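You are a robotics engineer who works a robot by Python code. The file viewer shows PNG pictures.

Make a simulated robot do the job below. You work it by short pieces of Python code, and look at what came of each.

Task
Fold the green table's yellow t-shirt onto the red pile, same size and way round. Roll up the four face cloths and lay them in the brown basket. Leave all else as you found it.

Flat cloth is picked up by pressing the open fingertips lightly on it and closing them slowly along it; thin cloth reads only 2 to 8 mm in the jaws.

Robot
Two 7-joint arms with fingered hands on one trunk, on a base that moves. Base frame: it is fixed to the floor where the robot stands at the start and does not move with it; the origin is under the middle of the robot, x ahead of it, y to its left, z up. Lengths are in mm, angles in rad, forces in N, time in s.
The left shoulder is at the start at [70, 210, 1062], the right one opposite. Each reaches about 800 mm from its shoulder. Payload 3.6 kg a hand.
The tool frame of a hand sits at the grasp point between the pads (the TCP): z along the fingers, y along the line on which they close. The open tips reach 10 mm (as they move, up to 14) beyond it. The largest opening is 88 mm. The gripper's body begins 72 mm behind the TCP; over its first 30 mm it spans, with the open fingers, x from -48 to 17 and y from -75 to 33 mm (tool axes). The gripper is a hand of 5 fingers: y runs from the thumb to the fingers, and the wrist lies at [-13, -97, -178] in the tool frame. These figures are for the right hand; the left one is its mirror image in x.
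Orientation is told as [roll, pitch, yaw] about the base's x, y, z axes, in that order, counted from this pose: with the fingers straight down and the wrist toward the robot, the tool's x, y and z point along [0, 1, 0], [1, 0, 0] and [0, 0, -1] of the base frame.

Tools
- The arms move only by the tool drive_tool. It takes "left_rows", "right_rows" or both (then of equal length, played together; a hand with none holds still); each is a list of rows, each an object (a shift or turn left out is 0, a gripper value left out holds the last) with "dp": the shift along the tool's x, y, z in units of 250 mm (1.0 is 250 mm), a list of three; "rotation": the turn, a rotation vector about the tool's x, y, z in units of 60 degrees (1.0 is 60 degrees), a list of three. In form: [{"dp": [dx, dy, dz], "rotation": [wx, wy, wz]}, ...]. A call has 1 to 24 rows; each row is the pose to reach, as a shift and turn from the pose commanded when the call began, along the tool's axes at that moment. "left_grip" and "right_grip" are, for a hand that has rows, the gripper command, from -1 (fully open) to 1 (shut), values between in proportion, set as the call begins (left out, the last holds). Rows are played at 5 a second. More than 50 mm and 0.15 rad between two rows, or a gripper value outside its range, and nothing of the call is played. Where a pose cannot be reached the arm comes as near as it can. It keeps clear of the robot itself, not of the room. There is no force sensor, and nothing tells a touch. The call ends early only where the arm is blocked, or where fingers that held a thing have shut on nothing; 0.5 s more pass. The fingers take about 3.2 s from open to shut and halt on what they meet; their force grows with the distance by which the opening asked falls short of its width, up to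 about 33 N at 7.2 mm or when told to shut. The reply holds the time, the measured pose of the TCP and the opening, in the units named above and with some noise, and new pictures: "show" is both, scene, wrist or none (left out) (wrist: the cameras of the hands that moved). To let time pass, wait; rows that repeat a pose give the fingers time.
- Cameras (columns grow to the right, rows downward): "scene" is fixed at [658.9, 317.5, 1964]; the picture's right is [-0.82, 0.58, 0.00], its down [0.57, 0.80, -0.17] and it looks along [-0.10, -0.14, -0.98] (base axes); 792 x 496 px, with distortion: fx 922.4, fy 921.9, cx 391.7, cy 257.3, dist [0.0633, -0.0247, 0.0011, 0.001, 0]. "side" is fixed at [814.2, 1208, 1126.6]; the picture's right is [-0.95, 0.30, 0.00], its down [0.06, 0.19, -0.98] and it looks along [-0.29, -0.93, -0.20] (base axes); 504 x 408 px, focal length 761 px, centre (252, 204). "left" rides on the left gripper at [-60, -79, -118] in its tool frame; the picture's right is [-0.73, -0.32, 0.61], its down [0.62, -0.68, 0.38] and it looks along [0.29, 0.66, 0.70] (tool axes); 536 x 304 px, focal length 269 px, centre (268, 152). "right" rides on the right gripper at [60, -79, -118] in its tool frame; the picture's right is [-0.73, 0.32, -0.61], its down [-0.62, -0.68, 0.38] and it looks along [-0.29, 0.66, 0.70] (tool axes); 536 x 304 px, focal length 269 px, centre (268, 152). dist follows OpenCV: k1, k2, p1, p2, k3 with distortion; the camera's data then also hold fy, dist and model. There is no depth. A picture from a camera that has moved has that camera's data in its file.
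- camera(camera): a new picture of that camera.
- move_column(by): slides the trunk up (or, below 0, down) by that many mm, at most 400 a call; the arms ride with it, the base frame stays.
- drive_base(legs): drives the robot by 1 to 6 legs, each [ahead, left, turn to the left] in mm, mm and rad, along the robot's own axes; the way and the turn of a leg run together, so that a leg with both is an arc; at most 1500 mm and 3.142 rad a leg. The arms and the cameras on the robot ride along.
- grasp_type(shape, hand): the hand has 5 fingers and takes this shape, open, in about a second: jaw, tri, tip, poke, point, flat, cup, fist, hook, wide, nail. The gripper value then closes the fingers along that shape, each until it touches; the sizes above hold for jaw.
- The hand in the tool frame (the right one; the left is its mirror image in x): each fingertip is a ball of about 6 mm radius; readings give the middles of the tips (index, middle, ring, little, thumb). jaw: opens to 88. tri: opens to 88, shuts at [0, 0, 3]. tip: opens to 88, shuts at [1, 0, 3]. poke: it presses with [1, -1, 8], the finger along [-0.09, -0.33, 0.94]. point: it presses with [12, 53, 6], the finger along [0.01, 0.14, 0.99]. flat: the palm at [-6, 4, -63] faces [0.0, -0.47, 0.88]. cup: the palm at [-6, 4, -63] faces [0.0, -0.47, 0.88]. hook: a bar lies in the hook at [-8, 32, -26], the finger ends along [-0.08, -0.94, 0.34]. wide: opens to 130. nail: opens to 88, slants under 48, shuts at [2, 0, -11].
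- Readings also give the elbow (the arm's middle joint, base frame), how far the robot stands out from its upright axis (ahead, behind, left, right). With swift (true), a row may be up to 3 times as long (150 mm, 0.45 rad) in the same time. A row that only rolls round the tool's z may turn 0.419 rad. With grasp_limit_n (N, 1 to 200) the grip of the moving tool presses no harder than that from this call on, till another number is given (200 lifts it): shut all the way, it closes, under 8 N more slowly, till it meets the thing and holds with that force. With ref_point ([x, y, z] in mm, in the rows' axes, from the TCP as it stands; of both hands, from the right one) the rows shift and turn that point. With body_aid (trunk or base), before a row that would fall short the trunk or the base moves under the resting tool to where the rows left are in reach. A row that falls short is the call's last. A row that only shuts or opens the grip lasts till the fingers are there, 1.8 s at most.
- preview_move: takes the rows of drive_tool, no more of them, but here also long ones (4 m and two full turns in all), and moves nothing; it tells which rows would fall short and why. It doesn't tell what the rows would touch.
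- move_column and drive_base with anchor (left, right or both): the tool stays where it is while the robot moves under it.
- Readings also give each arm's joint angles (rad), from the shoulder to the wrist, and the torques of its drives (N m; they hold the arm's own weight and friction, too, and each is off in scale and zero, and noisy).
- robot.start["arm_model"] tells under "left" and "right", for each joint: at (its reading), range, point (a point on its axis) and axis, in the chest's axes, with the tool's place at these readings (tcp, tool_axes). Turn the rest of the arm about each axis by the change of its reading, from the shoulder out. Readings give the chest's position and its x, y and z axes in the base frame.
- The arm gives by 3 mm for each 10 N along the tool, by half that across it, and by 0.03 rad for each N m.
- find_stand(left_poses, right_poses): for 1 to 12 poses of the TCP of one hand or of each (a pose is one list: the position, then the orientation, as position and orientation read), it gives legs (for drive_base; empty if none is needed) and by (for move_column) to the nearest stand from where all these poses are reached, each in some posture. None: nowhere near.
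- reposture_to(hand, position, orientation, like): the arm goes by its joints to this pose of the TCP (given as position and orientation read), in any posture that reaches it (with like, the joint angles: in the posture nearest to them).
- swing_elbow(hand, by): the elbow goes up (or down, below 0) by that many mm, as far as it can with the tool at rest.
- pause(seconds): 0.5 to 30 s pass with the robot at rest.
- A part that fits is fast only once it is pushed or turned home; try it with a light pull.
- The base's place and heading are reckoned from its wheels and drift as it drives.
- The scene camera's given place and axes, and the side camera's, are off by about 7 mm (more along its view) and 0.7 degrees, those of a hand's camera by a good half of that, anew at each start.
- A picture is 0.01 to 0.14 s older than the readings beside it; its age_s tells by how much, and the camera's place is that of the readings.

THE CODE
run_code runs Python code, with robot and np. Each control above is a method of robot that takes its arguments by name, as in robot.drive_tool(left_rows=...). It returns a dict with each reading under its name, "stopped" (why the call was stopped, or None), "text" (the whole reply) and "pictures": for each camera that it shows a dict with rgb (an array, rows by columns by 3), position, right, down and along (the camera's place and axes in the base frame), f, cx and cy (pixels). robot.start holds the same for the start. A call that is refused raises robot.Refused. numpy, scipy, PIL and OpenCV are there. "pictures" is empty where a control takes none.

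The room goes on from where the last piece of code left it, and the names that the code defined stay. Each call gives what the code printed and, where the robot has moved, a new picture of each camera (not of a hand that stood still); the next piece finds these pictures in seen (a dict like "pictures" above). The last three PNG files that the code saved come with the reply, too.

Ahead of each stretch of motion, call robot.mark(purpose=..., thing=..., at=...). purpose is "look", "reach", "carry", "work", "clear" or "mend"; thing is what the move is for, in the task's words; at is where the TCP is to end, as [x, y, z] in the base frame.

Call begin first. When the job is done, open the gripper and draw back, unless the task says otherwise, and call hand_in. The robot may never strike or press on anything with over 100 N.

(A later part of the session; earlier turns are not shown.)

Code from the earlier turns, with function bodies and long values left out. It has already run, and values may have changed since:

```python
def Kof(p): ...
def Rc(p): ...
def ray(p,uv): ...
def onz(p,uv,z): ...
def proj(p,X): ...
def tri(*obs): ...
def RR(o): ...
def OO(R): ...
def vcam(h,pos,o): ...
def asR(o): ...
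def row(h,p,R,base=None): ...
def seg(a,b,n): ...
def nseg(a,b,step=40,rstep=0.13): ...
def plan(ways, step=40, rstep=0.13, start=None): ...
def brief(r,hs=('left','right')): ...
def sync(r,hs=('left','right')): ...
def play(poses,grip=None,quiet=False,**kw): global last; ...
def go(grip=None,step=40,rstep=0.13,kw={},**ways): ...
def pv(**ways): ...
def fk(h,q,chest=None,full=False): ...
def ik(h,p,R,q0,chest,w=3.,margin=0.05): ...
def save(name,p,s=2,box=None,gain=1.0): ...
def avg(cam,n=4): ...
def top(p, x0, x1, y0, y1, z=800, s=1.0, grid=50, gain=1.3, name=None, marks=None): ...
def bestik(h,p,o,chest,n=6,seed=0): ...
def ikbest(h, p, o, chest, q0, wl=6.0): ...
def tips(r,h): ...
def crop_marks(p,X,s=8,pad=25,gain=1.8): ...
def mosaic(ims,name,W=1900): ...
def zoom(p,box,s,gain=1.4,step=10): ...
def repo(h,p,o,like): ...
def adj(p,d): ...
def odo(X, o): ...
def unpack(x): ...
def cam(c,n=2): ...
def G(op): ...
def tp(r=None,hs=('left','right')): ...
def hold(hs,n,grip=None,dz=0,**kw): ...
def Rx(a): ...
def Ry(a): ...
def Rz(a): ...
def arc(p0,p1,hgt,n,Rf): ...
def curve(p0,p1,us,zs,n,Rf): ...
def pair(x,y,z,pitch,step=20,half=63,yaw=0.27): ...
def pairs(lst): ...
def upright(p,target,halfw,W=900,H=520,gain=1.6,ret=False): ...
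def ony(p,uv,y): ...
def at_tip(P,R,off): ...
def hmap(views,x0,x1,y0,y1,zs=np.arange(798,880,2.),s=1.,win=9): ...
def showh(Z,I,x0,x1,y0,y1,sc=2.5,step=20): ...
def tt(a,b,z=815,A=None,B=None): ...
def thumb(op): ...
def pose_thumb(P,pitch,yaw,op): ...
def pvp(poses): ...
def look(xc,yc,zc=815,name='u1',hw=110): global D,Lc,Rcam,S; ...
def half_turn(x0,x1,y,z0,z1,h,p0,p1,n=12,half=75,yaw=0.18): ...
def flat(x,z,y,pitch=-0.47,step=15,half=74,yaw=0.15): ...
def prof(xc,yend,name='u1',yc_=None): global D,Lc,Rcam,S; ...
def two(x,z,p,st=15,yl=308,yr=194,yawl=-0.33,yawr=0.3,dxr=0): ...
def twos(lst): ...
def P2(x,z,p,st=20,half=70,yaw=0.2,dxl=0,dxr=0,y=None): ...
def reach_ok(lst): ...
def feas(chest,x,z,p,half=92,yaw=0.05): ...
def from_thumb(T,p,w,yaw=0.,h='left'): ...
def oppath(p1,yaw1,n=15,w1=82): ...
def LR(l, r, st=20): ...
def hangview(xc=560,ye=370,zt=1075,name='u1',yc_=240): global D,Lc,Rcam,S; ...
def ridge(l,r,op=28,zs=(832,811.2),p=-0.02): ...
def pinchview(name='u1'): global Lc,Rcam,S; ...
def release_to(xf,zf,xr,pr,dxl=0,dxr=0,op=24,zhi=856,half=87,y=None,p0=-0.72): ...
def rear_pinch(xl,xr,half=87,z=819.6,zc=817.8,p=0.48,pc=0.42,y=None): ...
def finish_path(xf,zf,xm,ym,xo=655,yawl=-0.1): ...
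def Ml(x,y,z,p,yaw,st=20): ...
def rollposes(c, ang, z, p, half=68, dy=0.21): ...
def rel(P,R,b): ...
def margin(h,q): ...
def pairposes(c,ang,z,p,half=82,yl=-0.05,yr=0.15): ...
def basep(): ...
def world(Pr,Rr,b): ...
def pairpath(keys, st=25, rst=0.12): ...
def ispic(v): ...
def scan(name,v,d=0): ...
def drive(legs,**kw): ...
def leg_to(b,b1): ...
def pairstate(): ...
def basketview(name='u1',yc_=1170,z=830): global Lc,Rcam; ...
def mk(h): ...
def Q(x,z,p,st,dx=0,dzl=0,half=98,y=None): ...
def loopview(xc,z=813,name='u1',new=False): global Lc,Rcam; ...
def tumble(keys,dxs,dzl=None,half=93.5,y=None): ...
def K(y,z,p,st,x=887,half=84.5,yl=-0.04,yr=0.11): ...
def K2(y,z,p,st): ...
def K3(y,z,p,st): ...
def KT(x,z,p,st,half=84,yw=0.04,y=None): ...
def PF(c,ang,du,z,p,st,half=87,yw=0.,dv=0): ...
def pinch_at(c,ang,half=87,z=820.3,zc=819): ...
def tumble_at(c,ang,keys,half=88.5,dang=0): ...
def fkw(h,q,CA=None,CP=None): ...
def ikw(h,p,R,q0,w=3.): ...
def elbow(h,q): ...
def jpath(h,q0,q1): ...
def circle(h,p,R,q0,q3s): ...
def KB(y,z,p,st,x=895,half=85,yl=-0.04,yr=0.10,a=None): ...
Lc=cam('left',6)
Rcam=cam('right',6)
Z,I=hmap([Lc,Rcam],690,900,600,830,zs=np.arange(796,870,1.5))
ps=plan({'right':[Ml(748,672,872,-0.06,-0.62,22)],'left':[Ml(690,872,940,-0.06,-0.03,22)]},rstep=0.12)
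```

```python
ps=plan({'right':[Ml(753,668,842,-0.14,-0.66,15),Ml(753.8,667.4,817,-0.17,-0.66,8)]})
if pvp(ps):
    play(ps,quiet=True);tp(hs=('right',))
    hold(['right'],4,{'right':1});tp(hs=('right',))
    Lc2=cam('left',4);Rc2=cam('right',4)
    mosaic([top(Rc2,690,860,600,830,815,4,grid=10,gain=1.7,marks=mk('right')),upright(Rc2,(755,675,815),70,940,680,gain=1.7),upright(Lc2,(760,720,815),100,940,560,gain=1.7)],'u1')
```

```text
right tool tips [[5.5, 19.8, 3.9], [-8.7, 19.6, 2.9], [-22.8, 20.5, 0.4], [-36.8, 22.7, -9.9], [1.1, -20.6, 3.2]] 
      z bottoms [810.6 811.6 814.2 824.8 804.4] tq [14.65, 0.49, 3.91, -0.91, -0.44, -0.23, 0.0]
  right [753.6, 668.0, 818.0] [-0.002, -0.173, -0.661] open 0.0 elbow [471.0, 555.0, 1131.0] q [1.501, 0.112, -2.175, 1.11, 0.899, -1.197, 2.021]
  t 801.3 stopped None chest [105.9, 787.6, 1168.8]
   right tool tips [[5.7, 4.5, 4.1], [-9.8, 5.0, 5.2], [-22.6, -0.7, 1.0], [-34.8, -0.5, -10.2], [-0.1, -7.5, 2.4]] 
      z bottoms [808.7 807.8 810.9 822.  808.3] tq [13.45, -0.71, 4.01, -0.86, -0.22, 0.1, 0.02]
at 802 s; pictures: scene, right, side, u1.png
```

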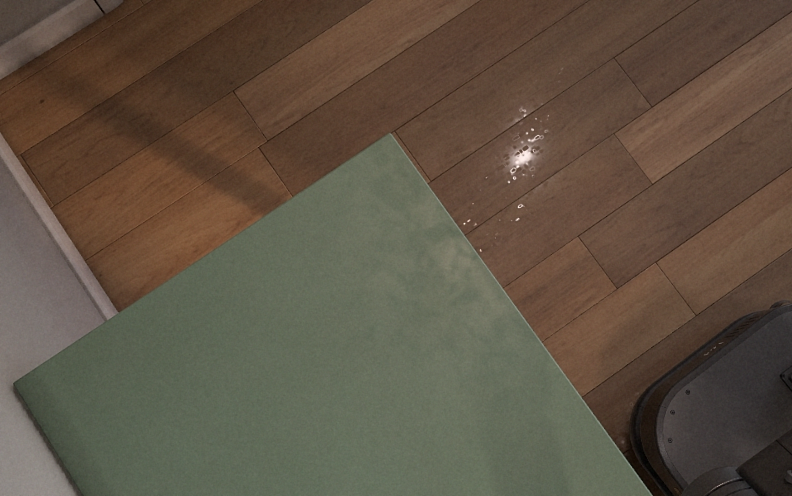

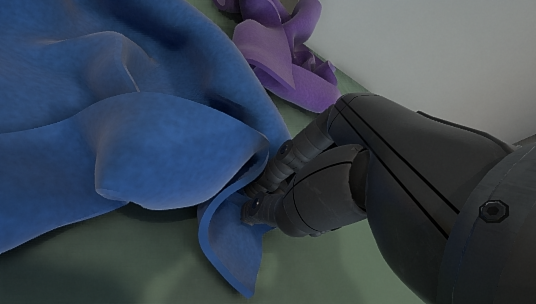

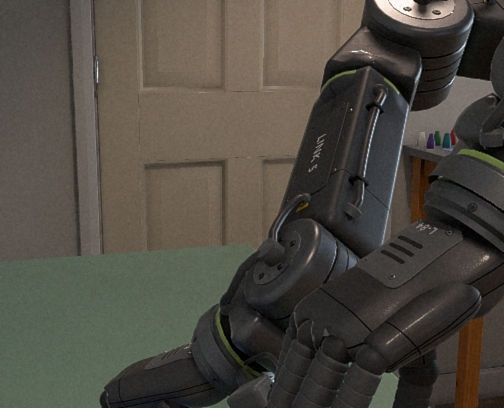

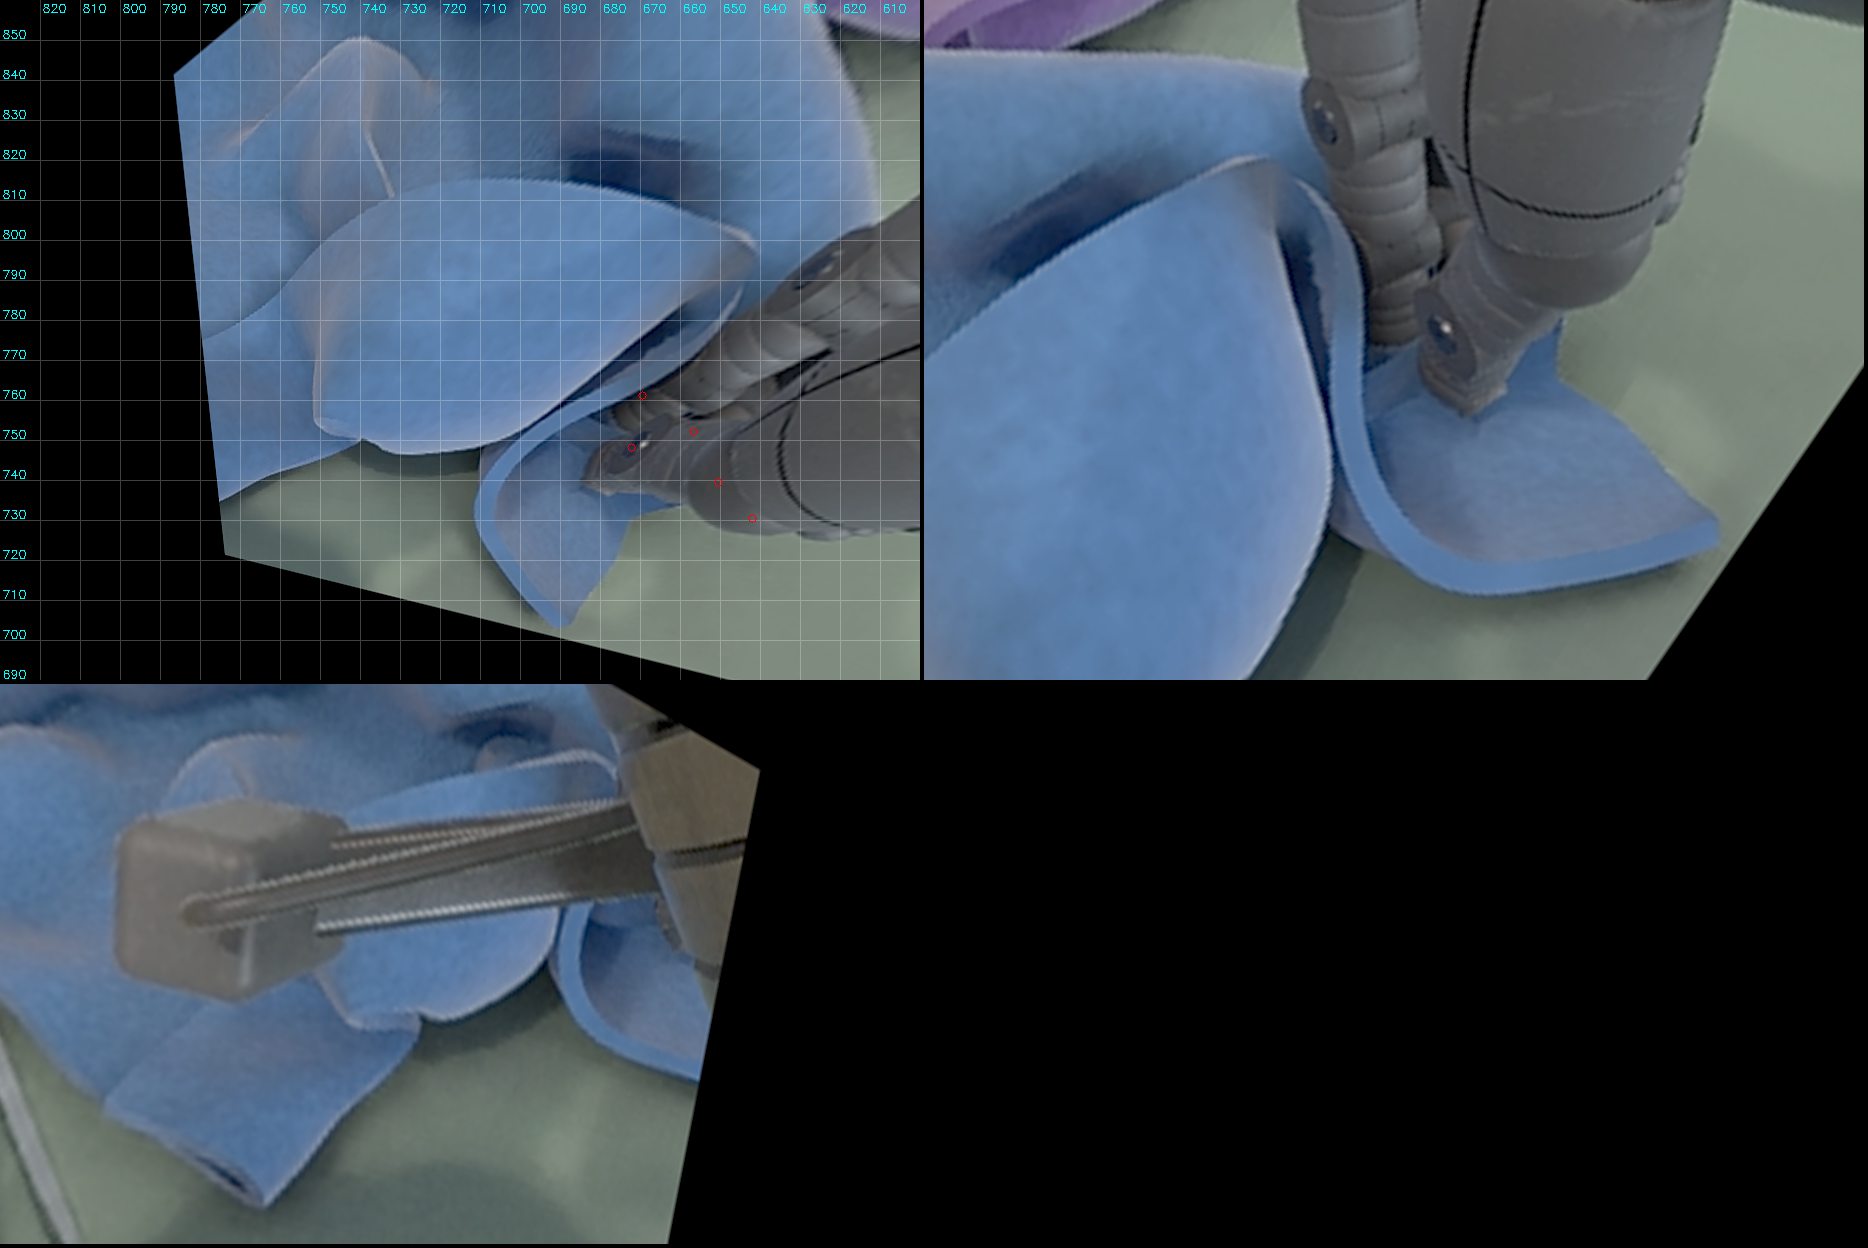

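```python
ps=plan({'right':[Ml(745,655,832,-0.15,-0.58,10),Ml(722,585,836,-0.1,-0.15,16)],'left':[Ml(692,868,938,-0.06,-0.02,22),Ml(725,800,895,-0.08,0.15,22)]},rstep=0.1)
robot.mark(purpose='work',thing='blue face cloth',at=[722,585,836])
if pvp(ps):
    play(ps);tp(hs=('right',))
    Lc2=cam('left',4);Rc2=cam('right',4)
    mosaic([top(Lc2,660,900,540,830,812,3.2,grid=10,gain=1.7,marks=mk('left')),top(Rc2,660,900,540,830,812,3.2,grid=10,gain=1.7,marks=mk('right')),upright(Lc2,(760,730,815),110,940,560,gain=1.7),upright(Rc2,(750,660,815),130,940,560,gain=1.7)],'u1')
```

```text
right [722.0, 585.3, 836.1] [0.002, -0.099, -0.148] open 0.0 elbow [428.0, 413.0, 1158.0] q [1.588, 0.6, -2.136, 1.55, 0.674, -0.833, 1.642]
  left [725.3, 801.1, 895.0] [-0.004, -0.08, 0.147] open 26.9 elbow [481.0, 1049.0, 1146.0] q [1.517, 0.298, -1.826, 1.457, 0.784, -1.215, 1.595]
  t 804.6 stopped None chest [106.3, 786.5, 1169.4]
   right tool tips [[5.7, 4.5, 4.1], [-9.4, 4.5, 5.1], [-23.8, -0.5, 0.3], [-34.8, -0.5, -10.2], [0.5, -7.7, 2.6]] 
      z bottoms [826.5 825.5 829.7 840.1 826.8] tq [13.24, 0.59, 4.92, -0.54, -0.47, -0.06, 0.07]
at 805 s; pictures: scene, right, left, side, u1.png
```

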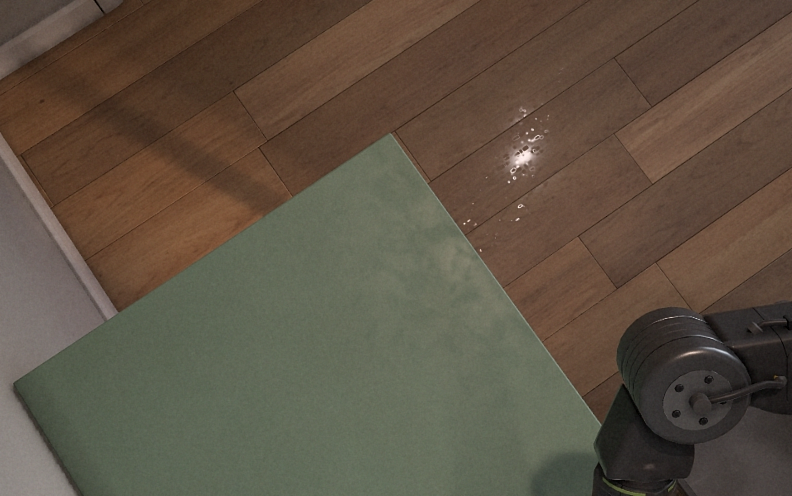

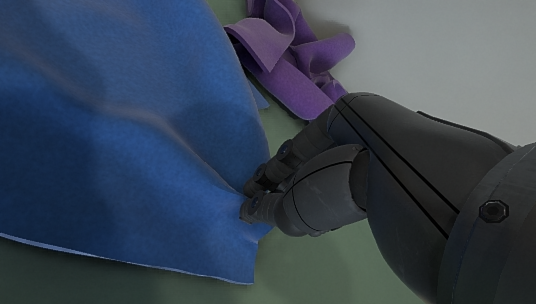

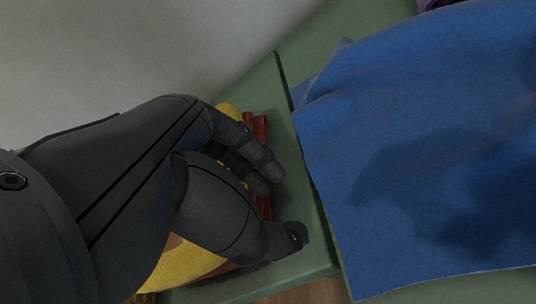

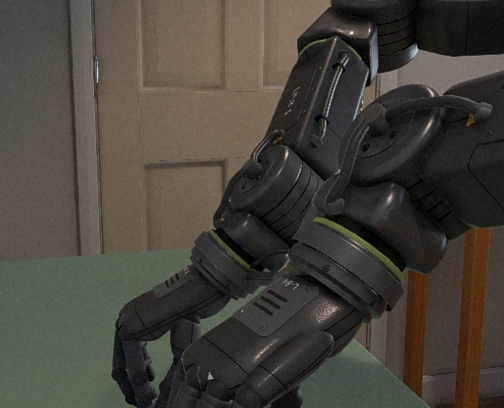

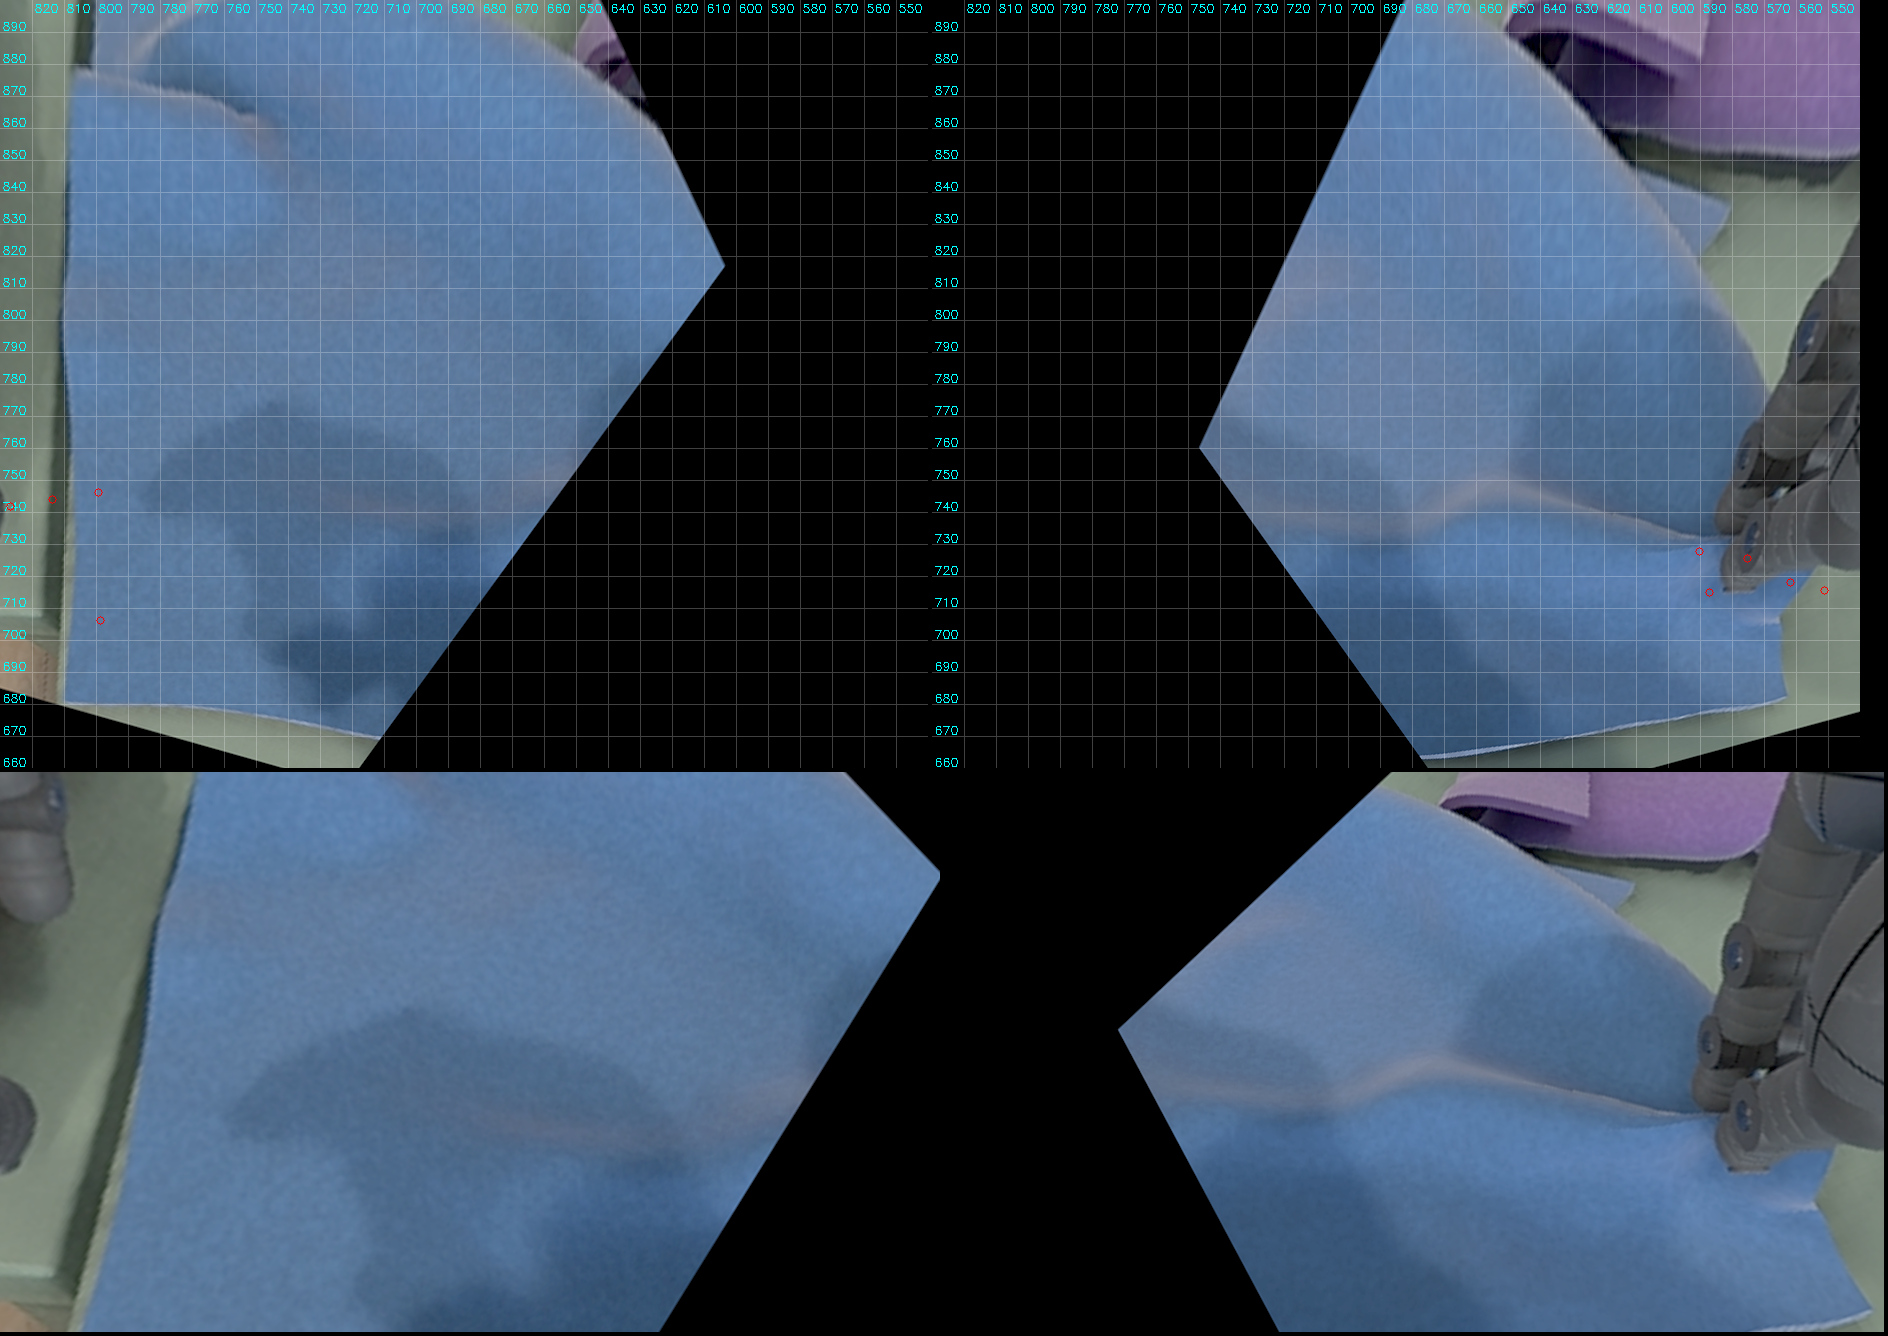

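```python
ps=plan({'right':[Ml(722,583,828,-0.08,-0.12,2),Ml(712,596,840,-0.06,0.03,9)],'left':[Ml(722,785,862,-0.07,0.06,9.3),Ml(719,773,840,-0.06,-0.03,12)]},rstep=0.1)
print(len(ps['left']))
robot.mark(purpose='reach',thing='blue face cloth',at=[716,685,811])
if pvp(ps):
    play(ps,{'right':G(28),'left':G(28)})
    Lc2=cam('left',4);Rc2=cam('right',4)
    mosaic([top(Lc2,640,800,600,830,806,4,grid=10,gain=1.7,marks=mk('left')),top(Rc2,640,800,530,760,806,4,grid=10,gain=1.7,marks=mk('right')),upright(Lc2,(720,730,815),110,940,560,gain=1.7),upright(Rc2,(720,640,815),110,940,560,gain=1.7)],'u1')
```

```text
8
  right [712.2, 596.9, 840.2] [0.004, -0.063, 0.028] open 30.8 elbow [423.0, 406.0, 1166.0] q [1.621, 0.628, -2.155, 1.58, 0.747, -0.709, 1.459]
  left [719.3, 773.9, 840.3] [0.0, -0.065, -0.03] open 26.9 elbow [480.0, 1032.0, 1117.0] q [1.431, 0.243, -1.876, 1.368, 0.726, -1.038, 1.511]
  t 807.4 stopped None chest [106.3, 786.3, 1168.4]
at 807 s; pictures: scene, right, left, side, u1.png
```

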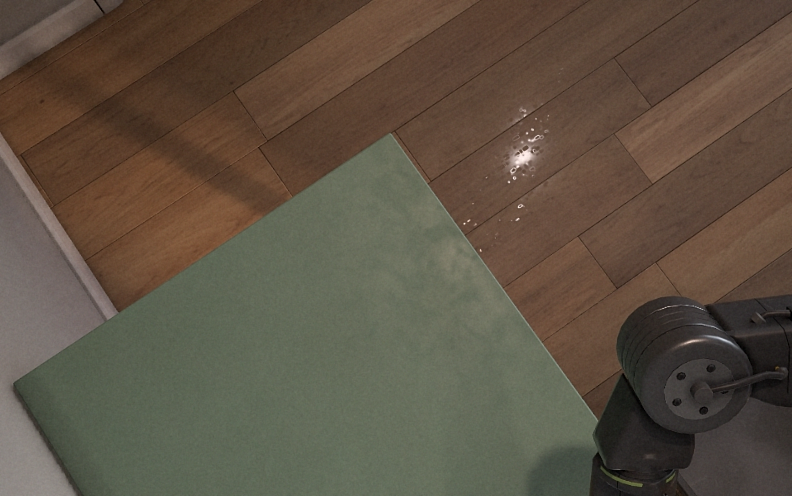

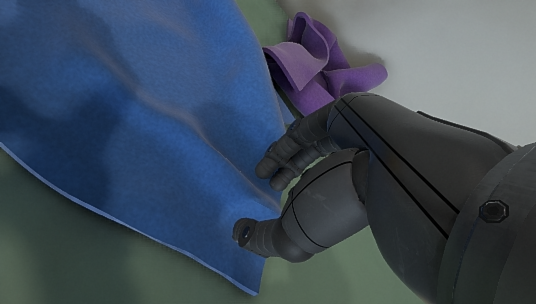

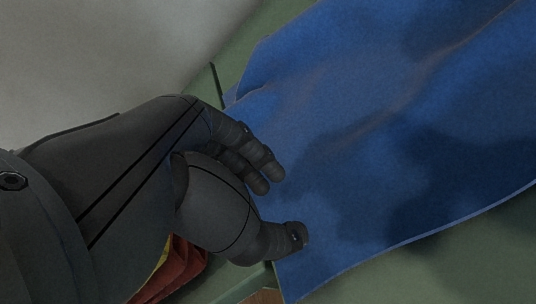

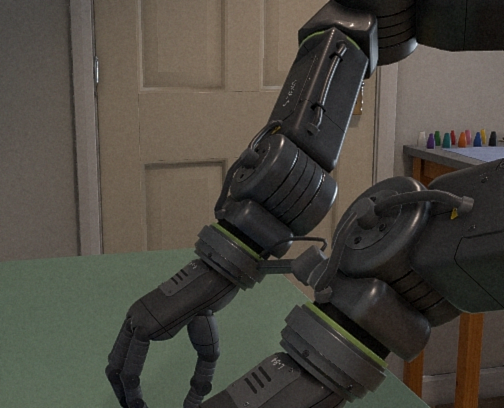

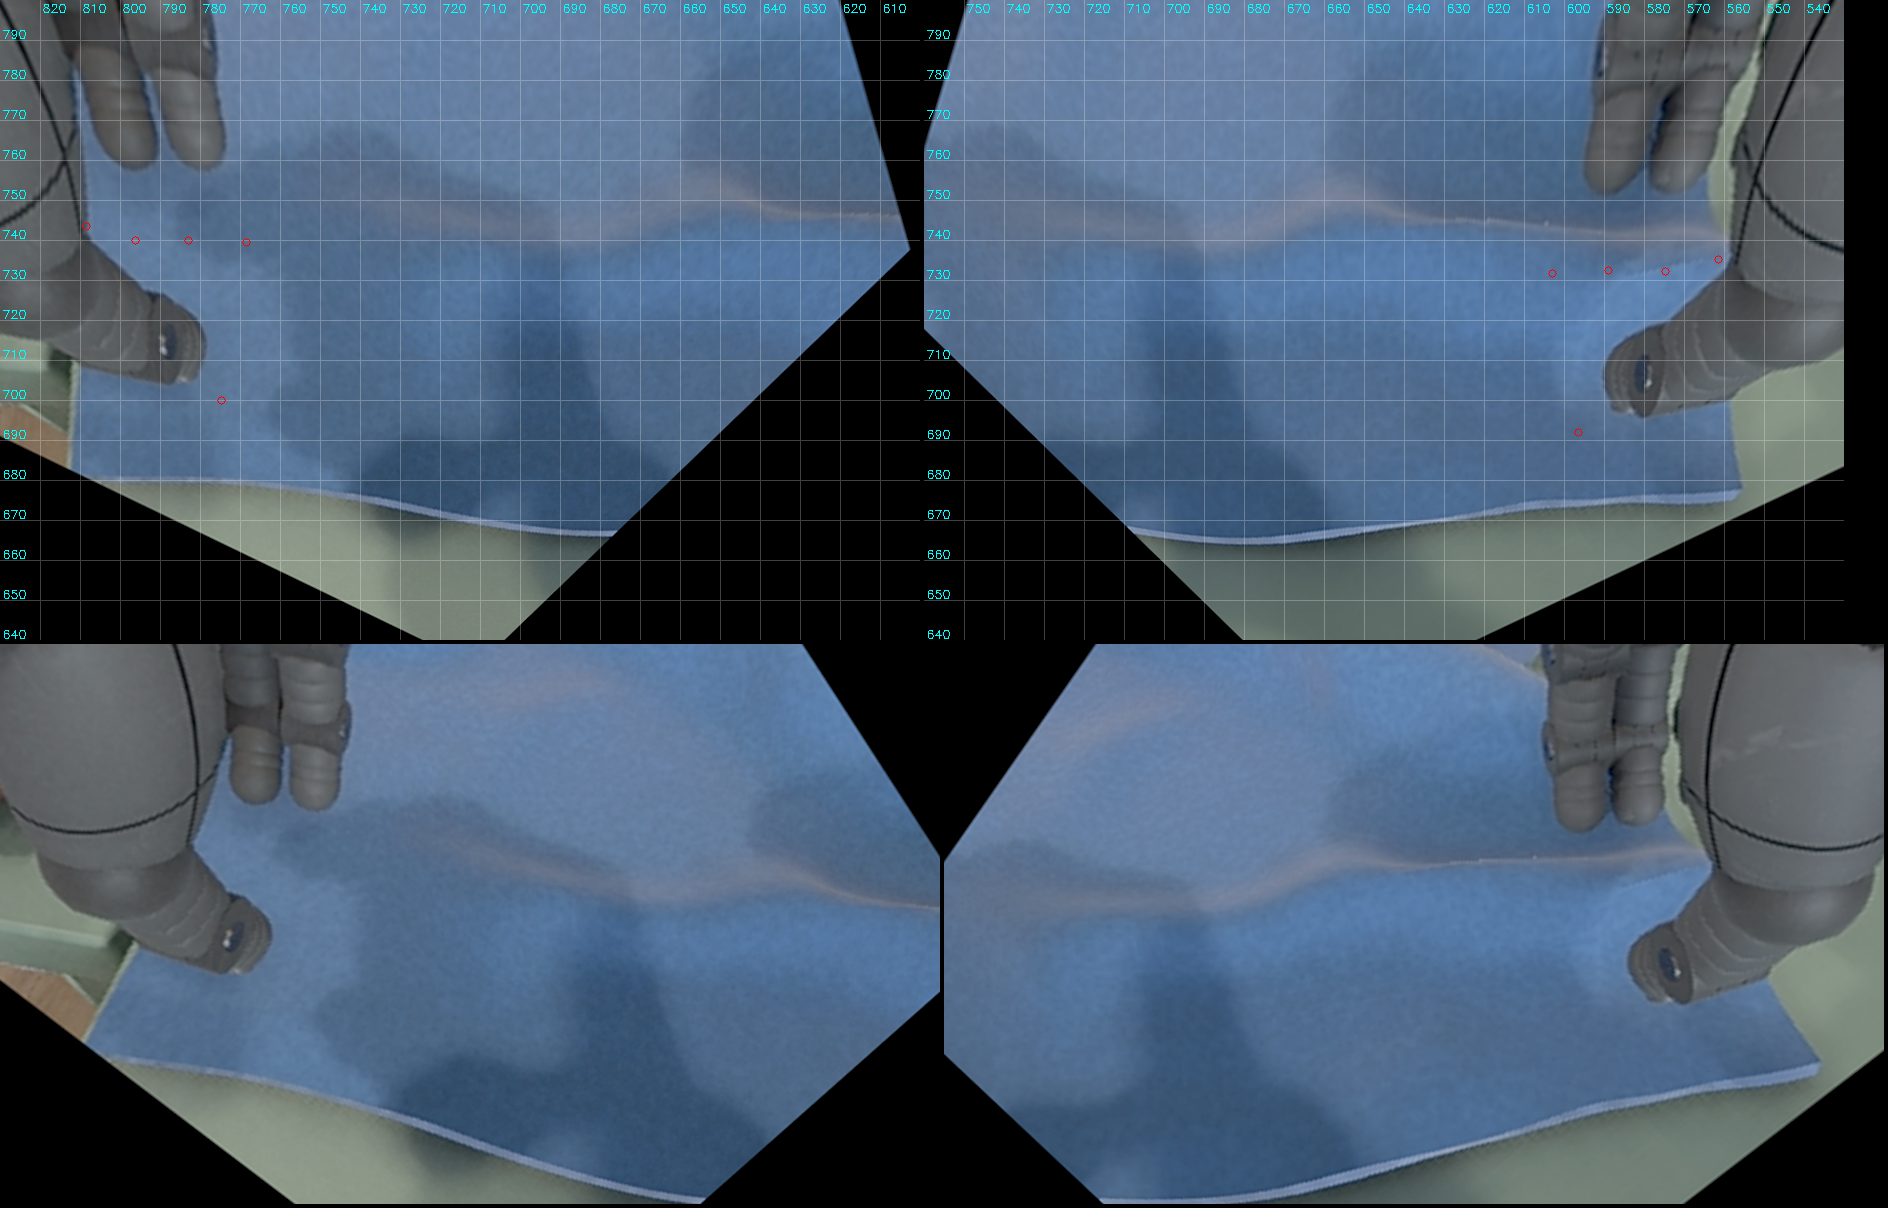

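```python
ps=plan(twos([LR((719,773,811.3,-0.06,-0.03),(710,597,811.5,-0.06,0.03),8)]))
if pvp(ps):
    play(ps,quiet=True)
    hold(['left','right'],4,{'left':1,'right':1});tp()
    Lc2=cam('left',4);Rc2=cam('right',4)
    mosaic([top(Lc2,640,800,600,830,806,4,grid=10,gain=1.7,marks=mk('left')),top(Rc2,640,800,530,760,806,4,grid=10,gain=1.7,marks=mk('right')),upright(Lc2,(720,750,815),80,940,560,gain=1.7),upright(Rc2,(710,620,815),80,940,560,gain=1.7)],'u1')
```

```text
left [718.7, 773.1, 814.6] [0.0, -0.063, -0.03] open 0.0 elbow [478.0, 1025.0, 1102.0] q [1.374, 0.218, -1.887, 1.304, 0.686, -0.997, 1.522]
  right [709.5, 597.7, 812.7] [0.003, -0.063, 0.028] open 1.6 elbow [427.0, 413.0, 1150.0] q [1.555, 0.602, -2.162, 1.529, 0.672, -0.681, 1.517]
  t 811.6 stopped None chest [104.7, 786.3, 1170.1]
   left tool tips [[-4.3, 4.3, 3.7], [8.7, 0.9, 4.0], [23.0, -1.2, 0.9], [36.8, 0.0, -10.1], [1.0, -9.0, 4.0]] 
      z bottoms [805.2 804.7 807.6 818.7 804. ] tq [12.49, 0.92, 2.73, -1.01, -0.11, -0.22, -0.1]
   right tool tips [[6.6, 11.6, 3.8], [-10.2, 7.0, 3.6], [-23.3, 2.0, 1.0], [-36.4, 3.0, -9.8], [1.1, 0.7, -0.8]] 
      z bottoms [803.7 803.5 805.8 816.6 807.5] tq [12.55, 0.59, 4.68, -0.35, -0.28, 0.01, 0.05]
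at 812 s; pictures: scene, right, left, side, u1.png
```

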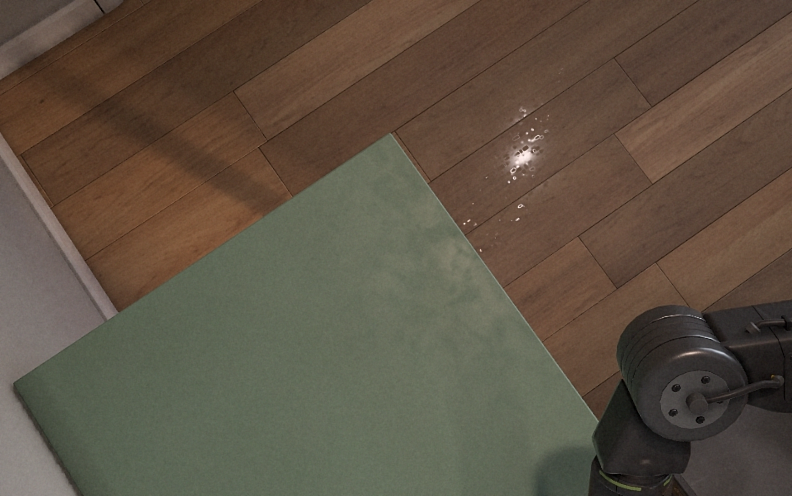

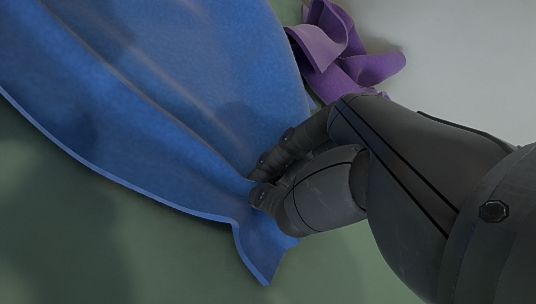

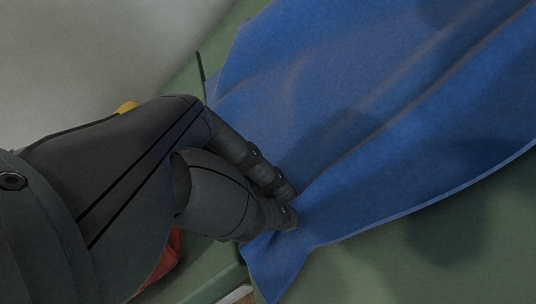

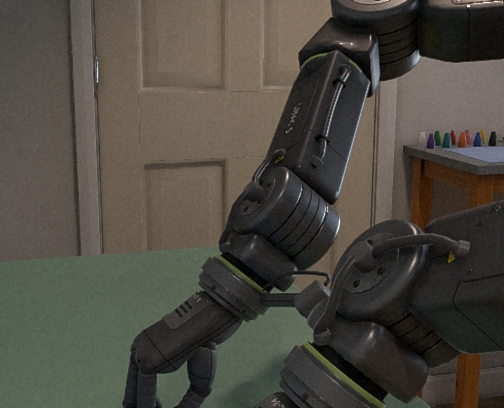

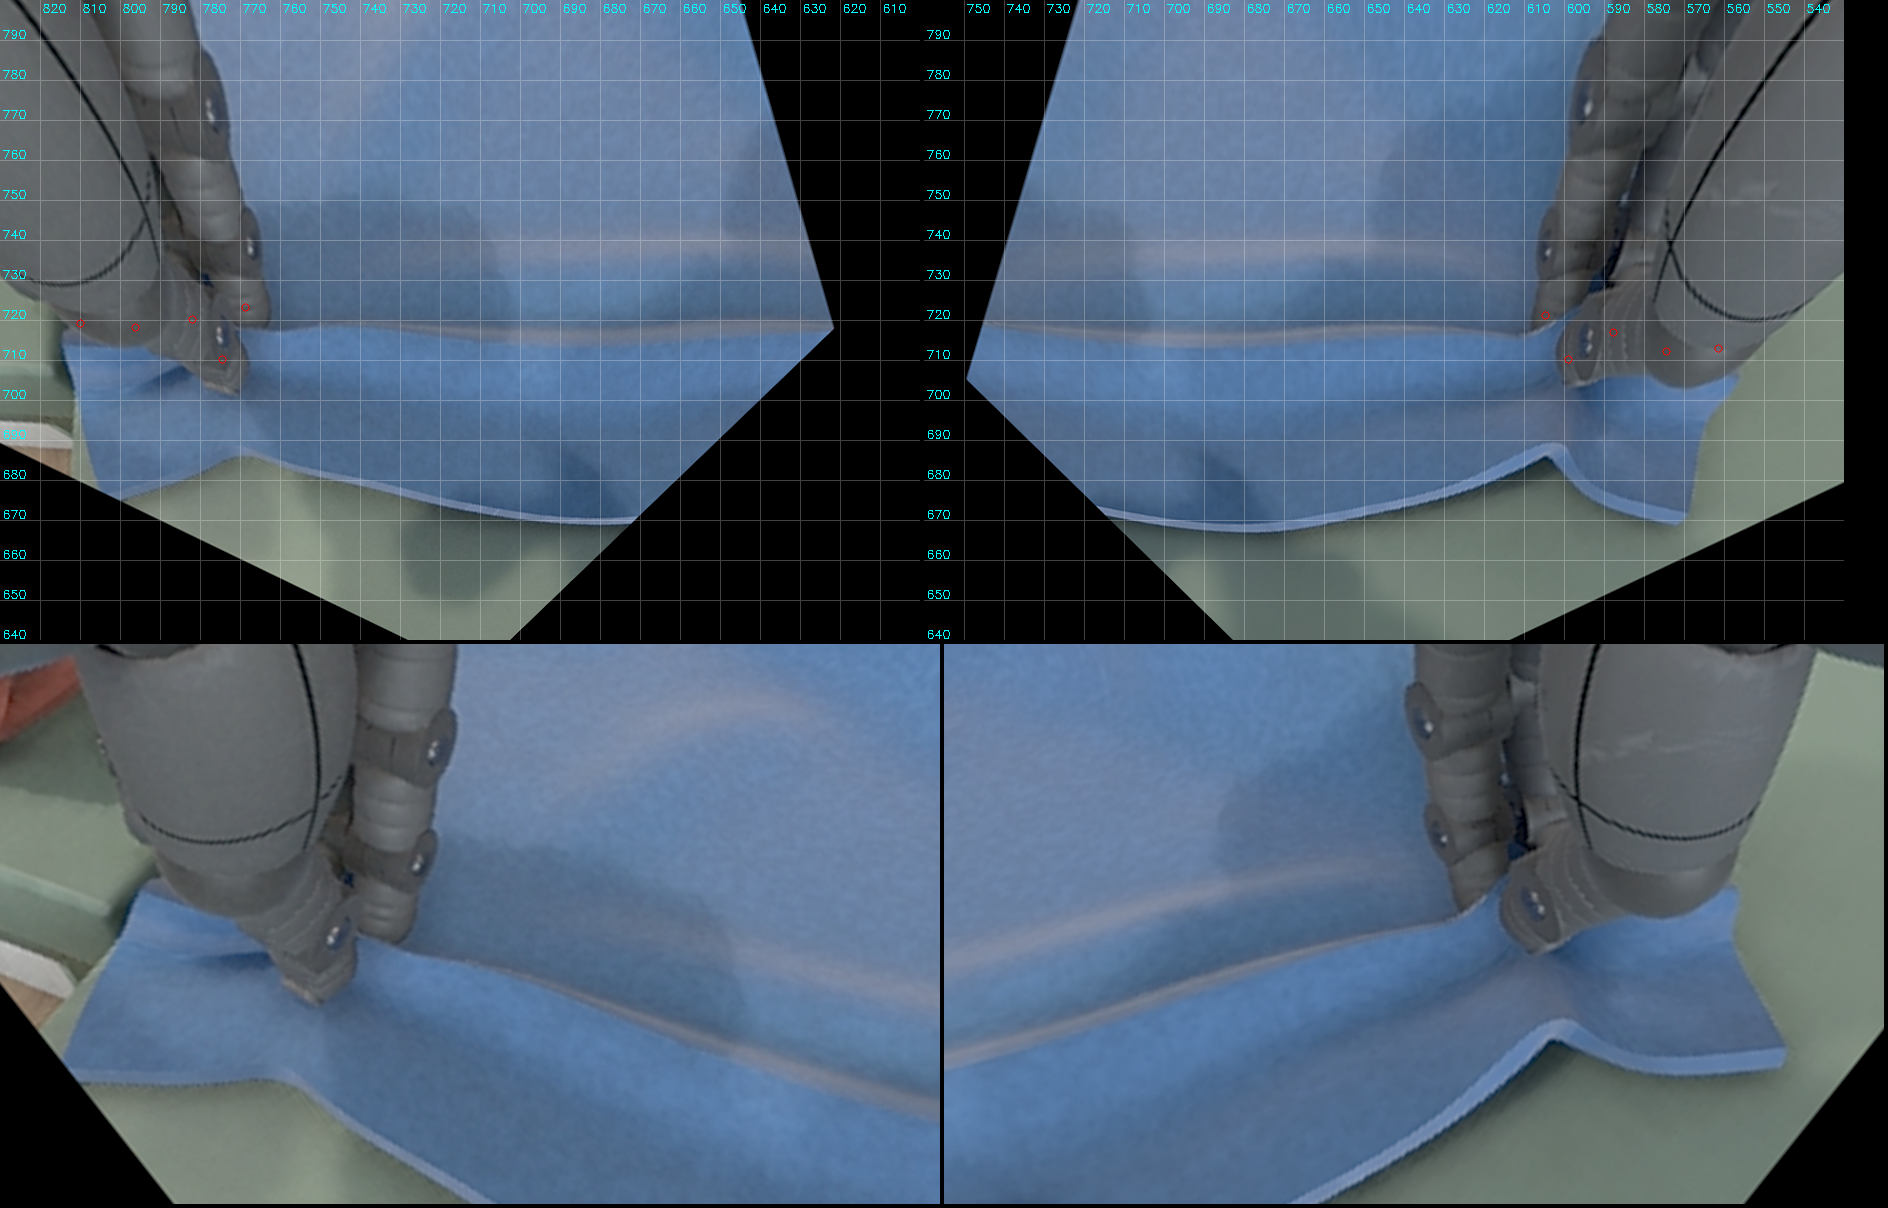

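```python
s=pairstate();print(np.round(s,2))
keys=[s,(713,685,-0.045,840,-0.08,88.7,-0.01,0.01,10),(695,688,-0.035,905,-0.14,89.5,0,0,20),(635,705,-0.034,990,-0.22,90,0,0,25),(560,735,-0.034,1056,-0.28,90,0,0,25)]
ps=pairpath(keys)
robot.mark(purpose='carry',thing='blue face cloth',at=[560,735,1056])
if pvp(ps):
    n=9
    play({h:v[:n] for h,v in ps.items()},quiet=True);tp()
    Lc2=cam('left',1);Rc2=cam('right',1)
    rest={h:v[n:] for h,v in ps.items()}
    mosaic([Lc2['rgb'],Rc2['rgb']],'u1')
```

```text
[714.5  685.    -0.05 811.4   -0.06  88.11   0.02   0.08]
   left tool tips [[-4.3, 4.3, 3.7], [8.7, 0.9, 4.0], [23.0, -1.2, 0.9], [36.8, 0.0, -10.1], [1.0, -9.0, 4.0]] 
      z bottoms [930.2 929.3 932.  943.  927.6] tq [14.24, 0.75, 5.31, -1.28, -0.45, -0.26, -0.16]
   right tool tips [[6.8, 10.1, 3.8], [-9.0, 7.6, 2.8], [-23.3, 2.0, 1.0], [-34.9, 2.2, -9.5], [1.9, 0.0, -1.5]] 
      z bottoms [931.1 931.7 932.5 942.9 934.6] tq [11.39, -0.54, 5.21, -0.99, -0.46, -0.17, -0.06]
at 815 s; pictures: scene, right, left, side, u1.png
```

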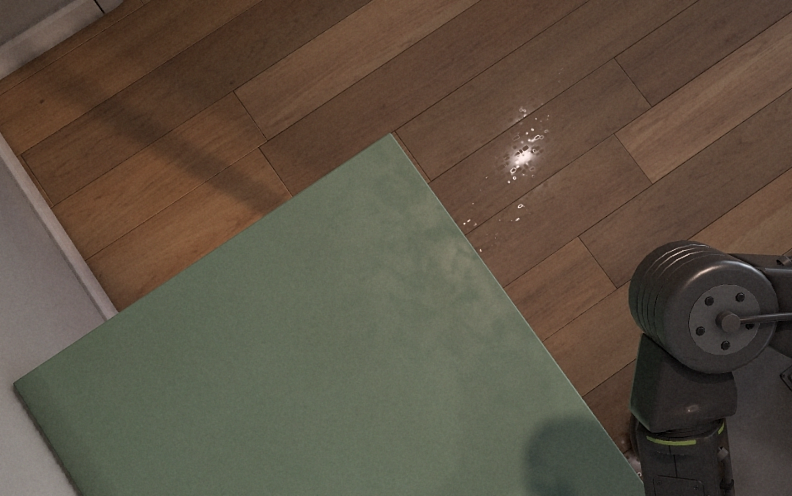

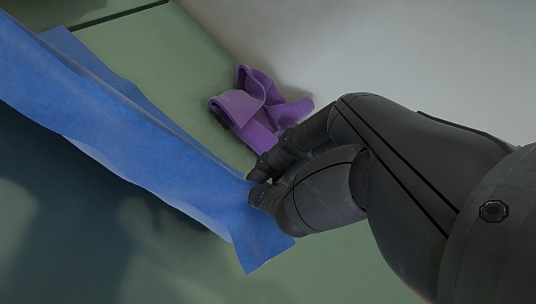

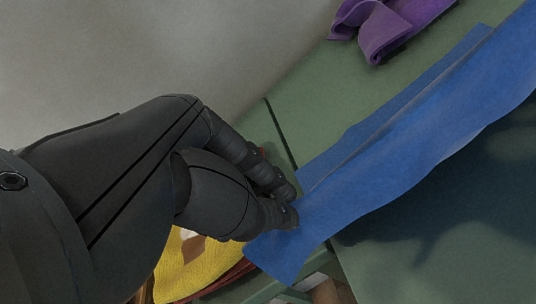

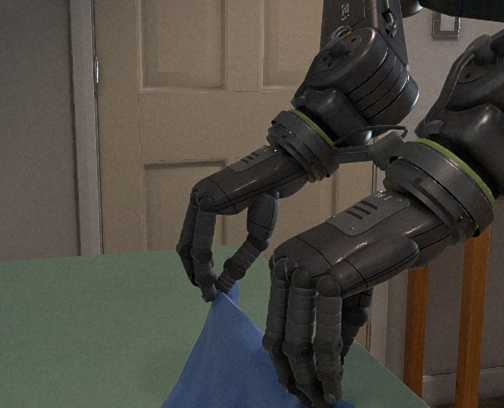

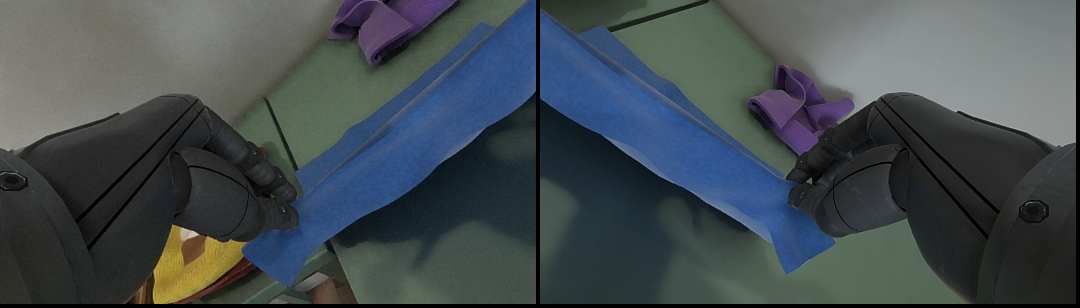

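```python
play(rest,quiet=True)
robot.mark(purpose='carry',thing='blue face cloth',at=[540,250,1056])
r=drive([leg_to(basep(),(84,295,-0.034))]);brief(r);tp()
s=pairstate();print(np.round(s,2))
hangview(int(s[0]),s[1]+128,1056,'u1',yc_=s[1])
```

```text
base [84.0, 294.0, -0.033] stopped None t 820.5
  left [545.1, 331.5, 1055.8] [-0.002, -0.277, -0.033] open 0.0 elbow [388.0, 600.0, 1353.0] q [2.318, 0.429, -2.155, 2.347, 0.965, -1.246, 2.072]
  right [538.5, 151.7, 1056.2] [-0.002, -0.279, -0.037] open 0.8 elbow [335.0, -125.0, 1297.0] q [2.213, 0.791, -2.103, 2.456, 0.853, -1.307, 1.822]
  t 820.5 stopped None chest [87.1, 293.8, 1168.4]
   left tool tips [[-4.3, 4.3, 3.7], [9.0, 1.8, 3.7], [23.0, -1.2, 0.9], [36.8, 0.0, -10.1], [1.0, -9.0, 4.0]] 
      z bottoms [1047.4 1046.7 1048.6 1059.4 1043.5] tq [10.45, 0.65, 3.24, -2.53, -0.39, -0.52, -0.11]
   right tool tips [[6.8, 10.1, 3.8], [-8.2, 7.6, 3.1], [-23.3, 2.0, 1.0], [-34.9, 2.2, -9.5], [2.5, 0.9, -0.9]] 
      z bottoms [1049.3 1049.3 1049.8 1060.  1051.3] tq [9.11, -1.2, 4.53, -1.68, -0.55, -0.41, 0.0]
[ 541.8   241.6    -0.04 1056.     -0.28   89.96    0.     -0.  ]
at 822 s; pictures: scene, right, left, side, u1.png
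```

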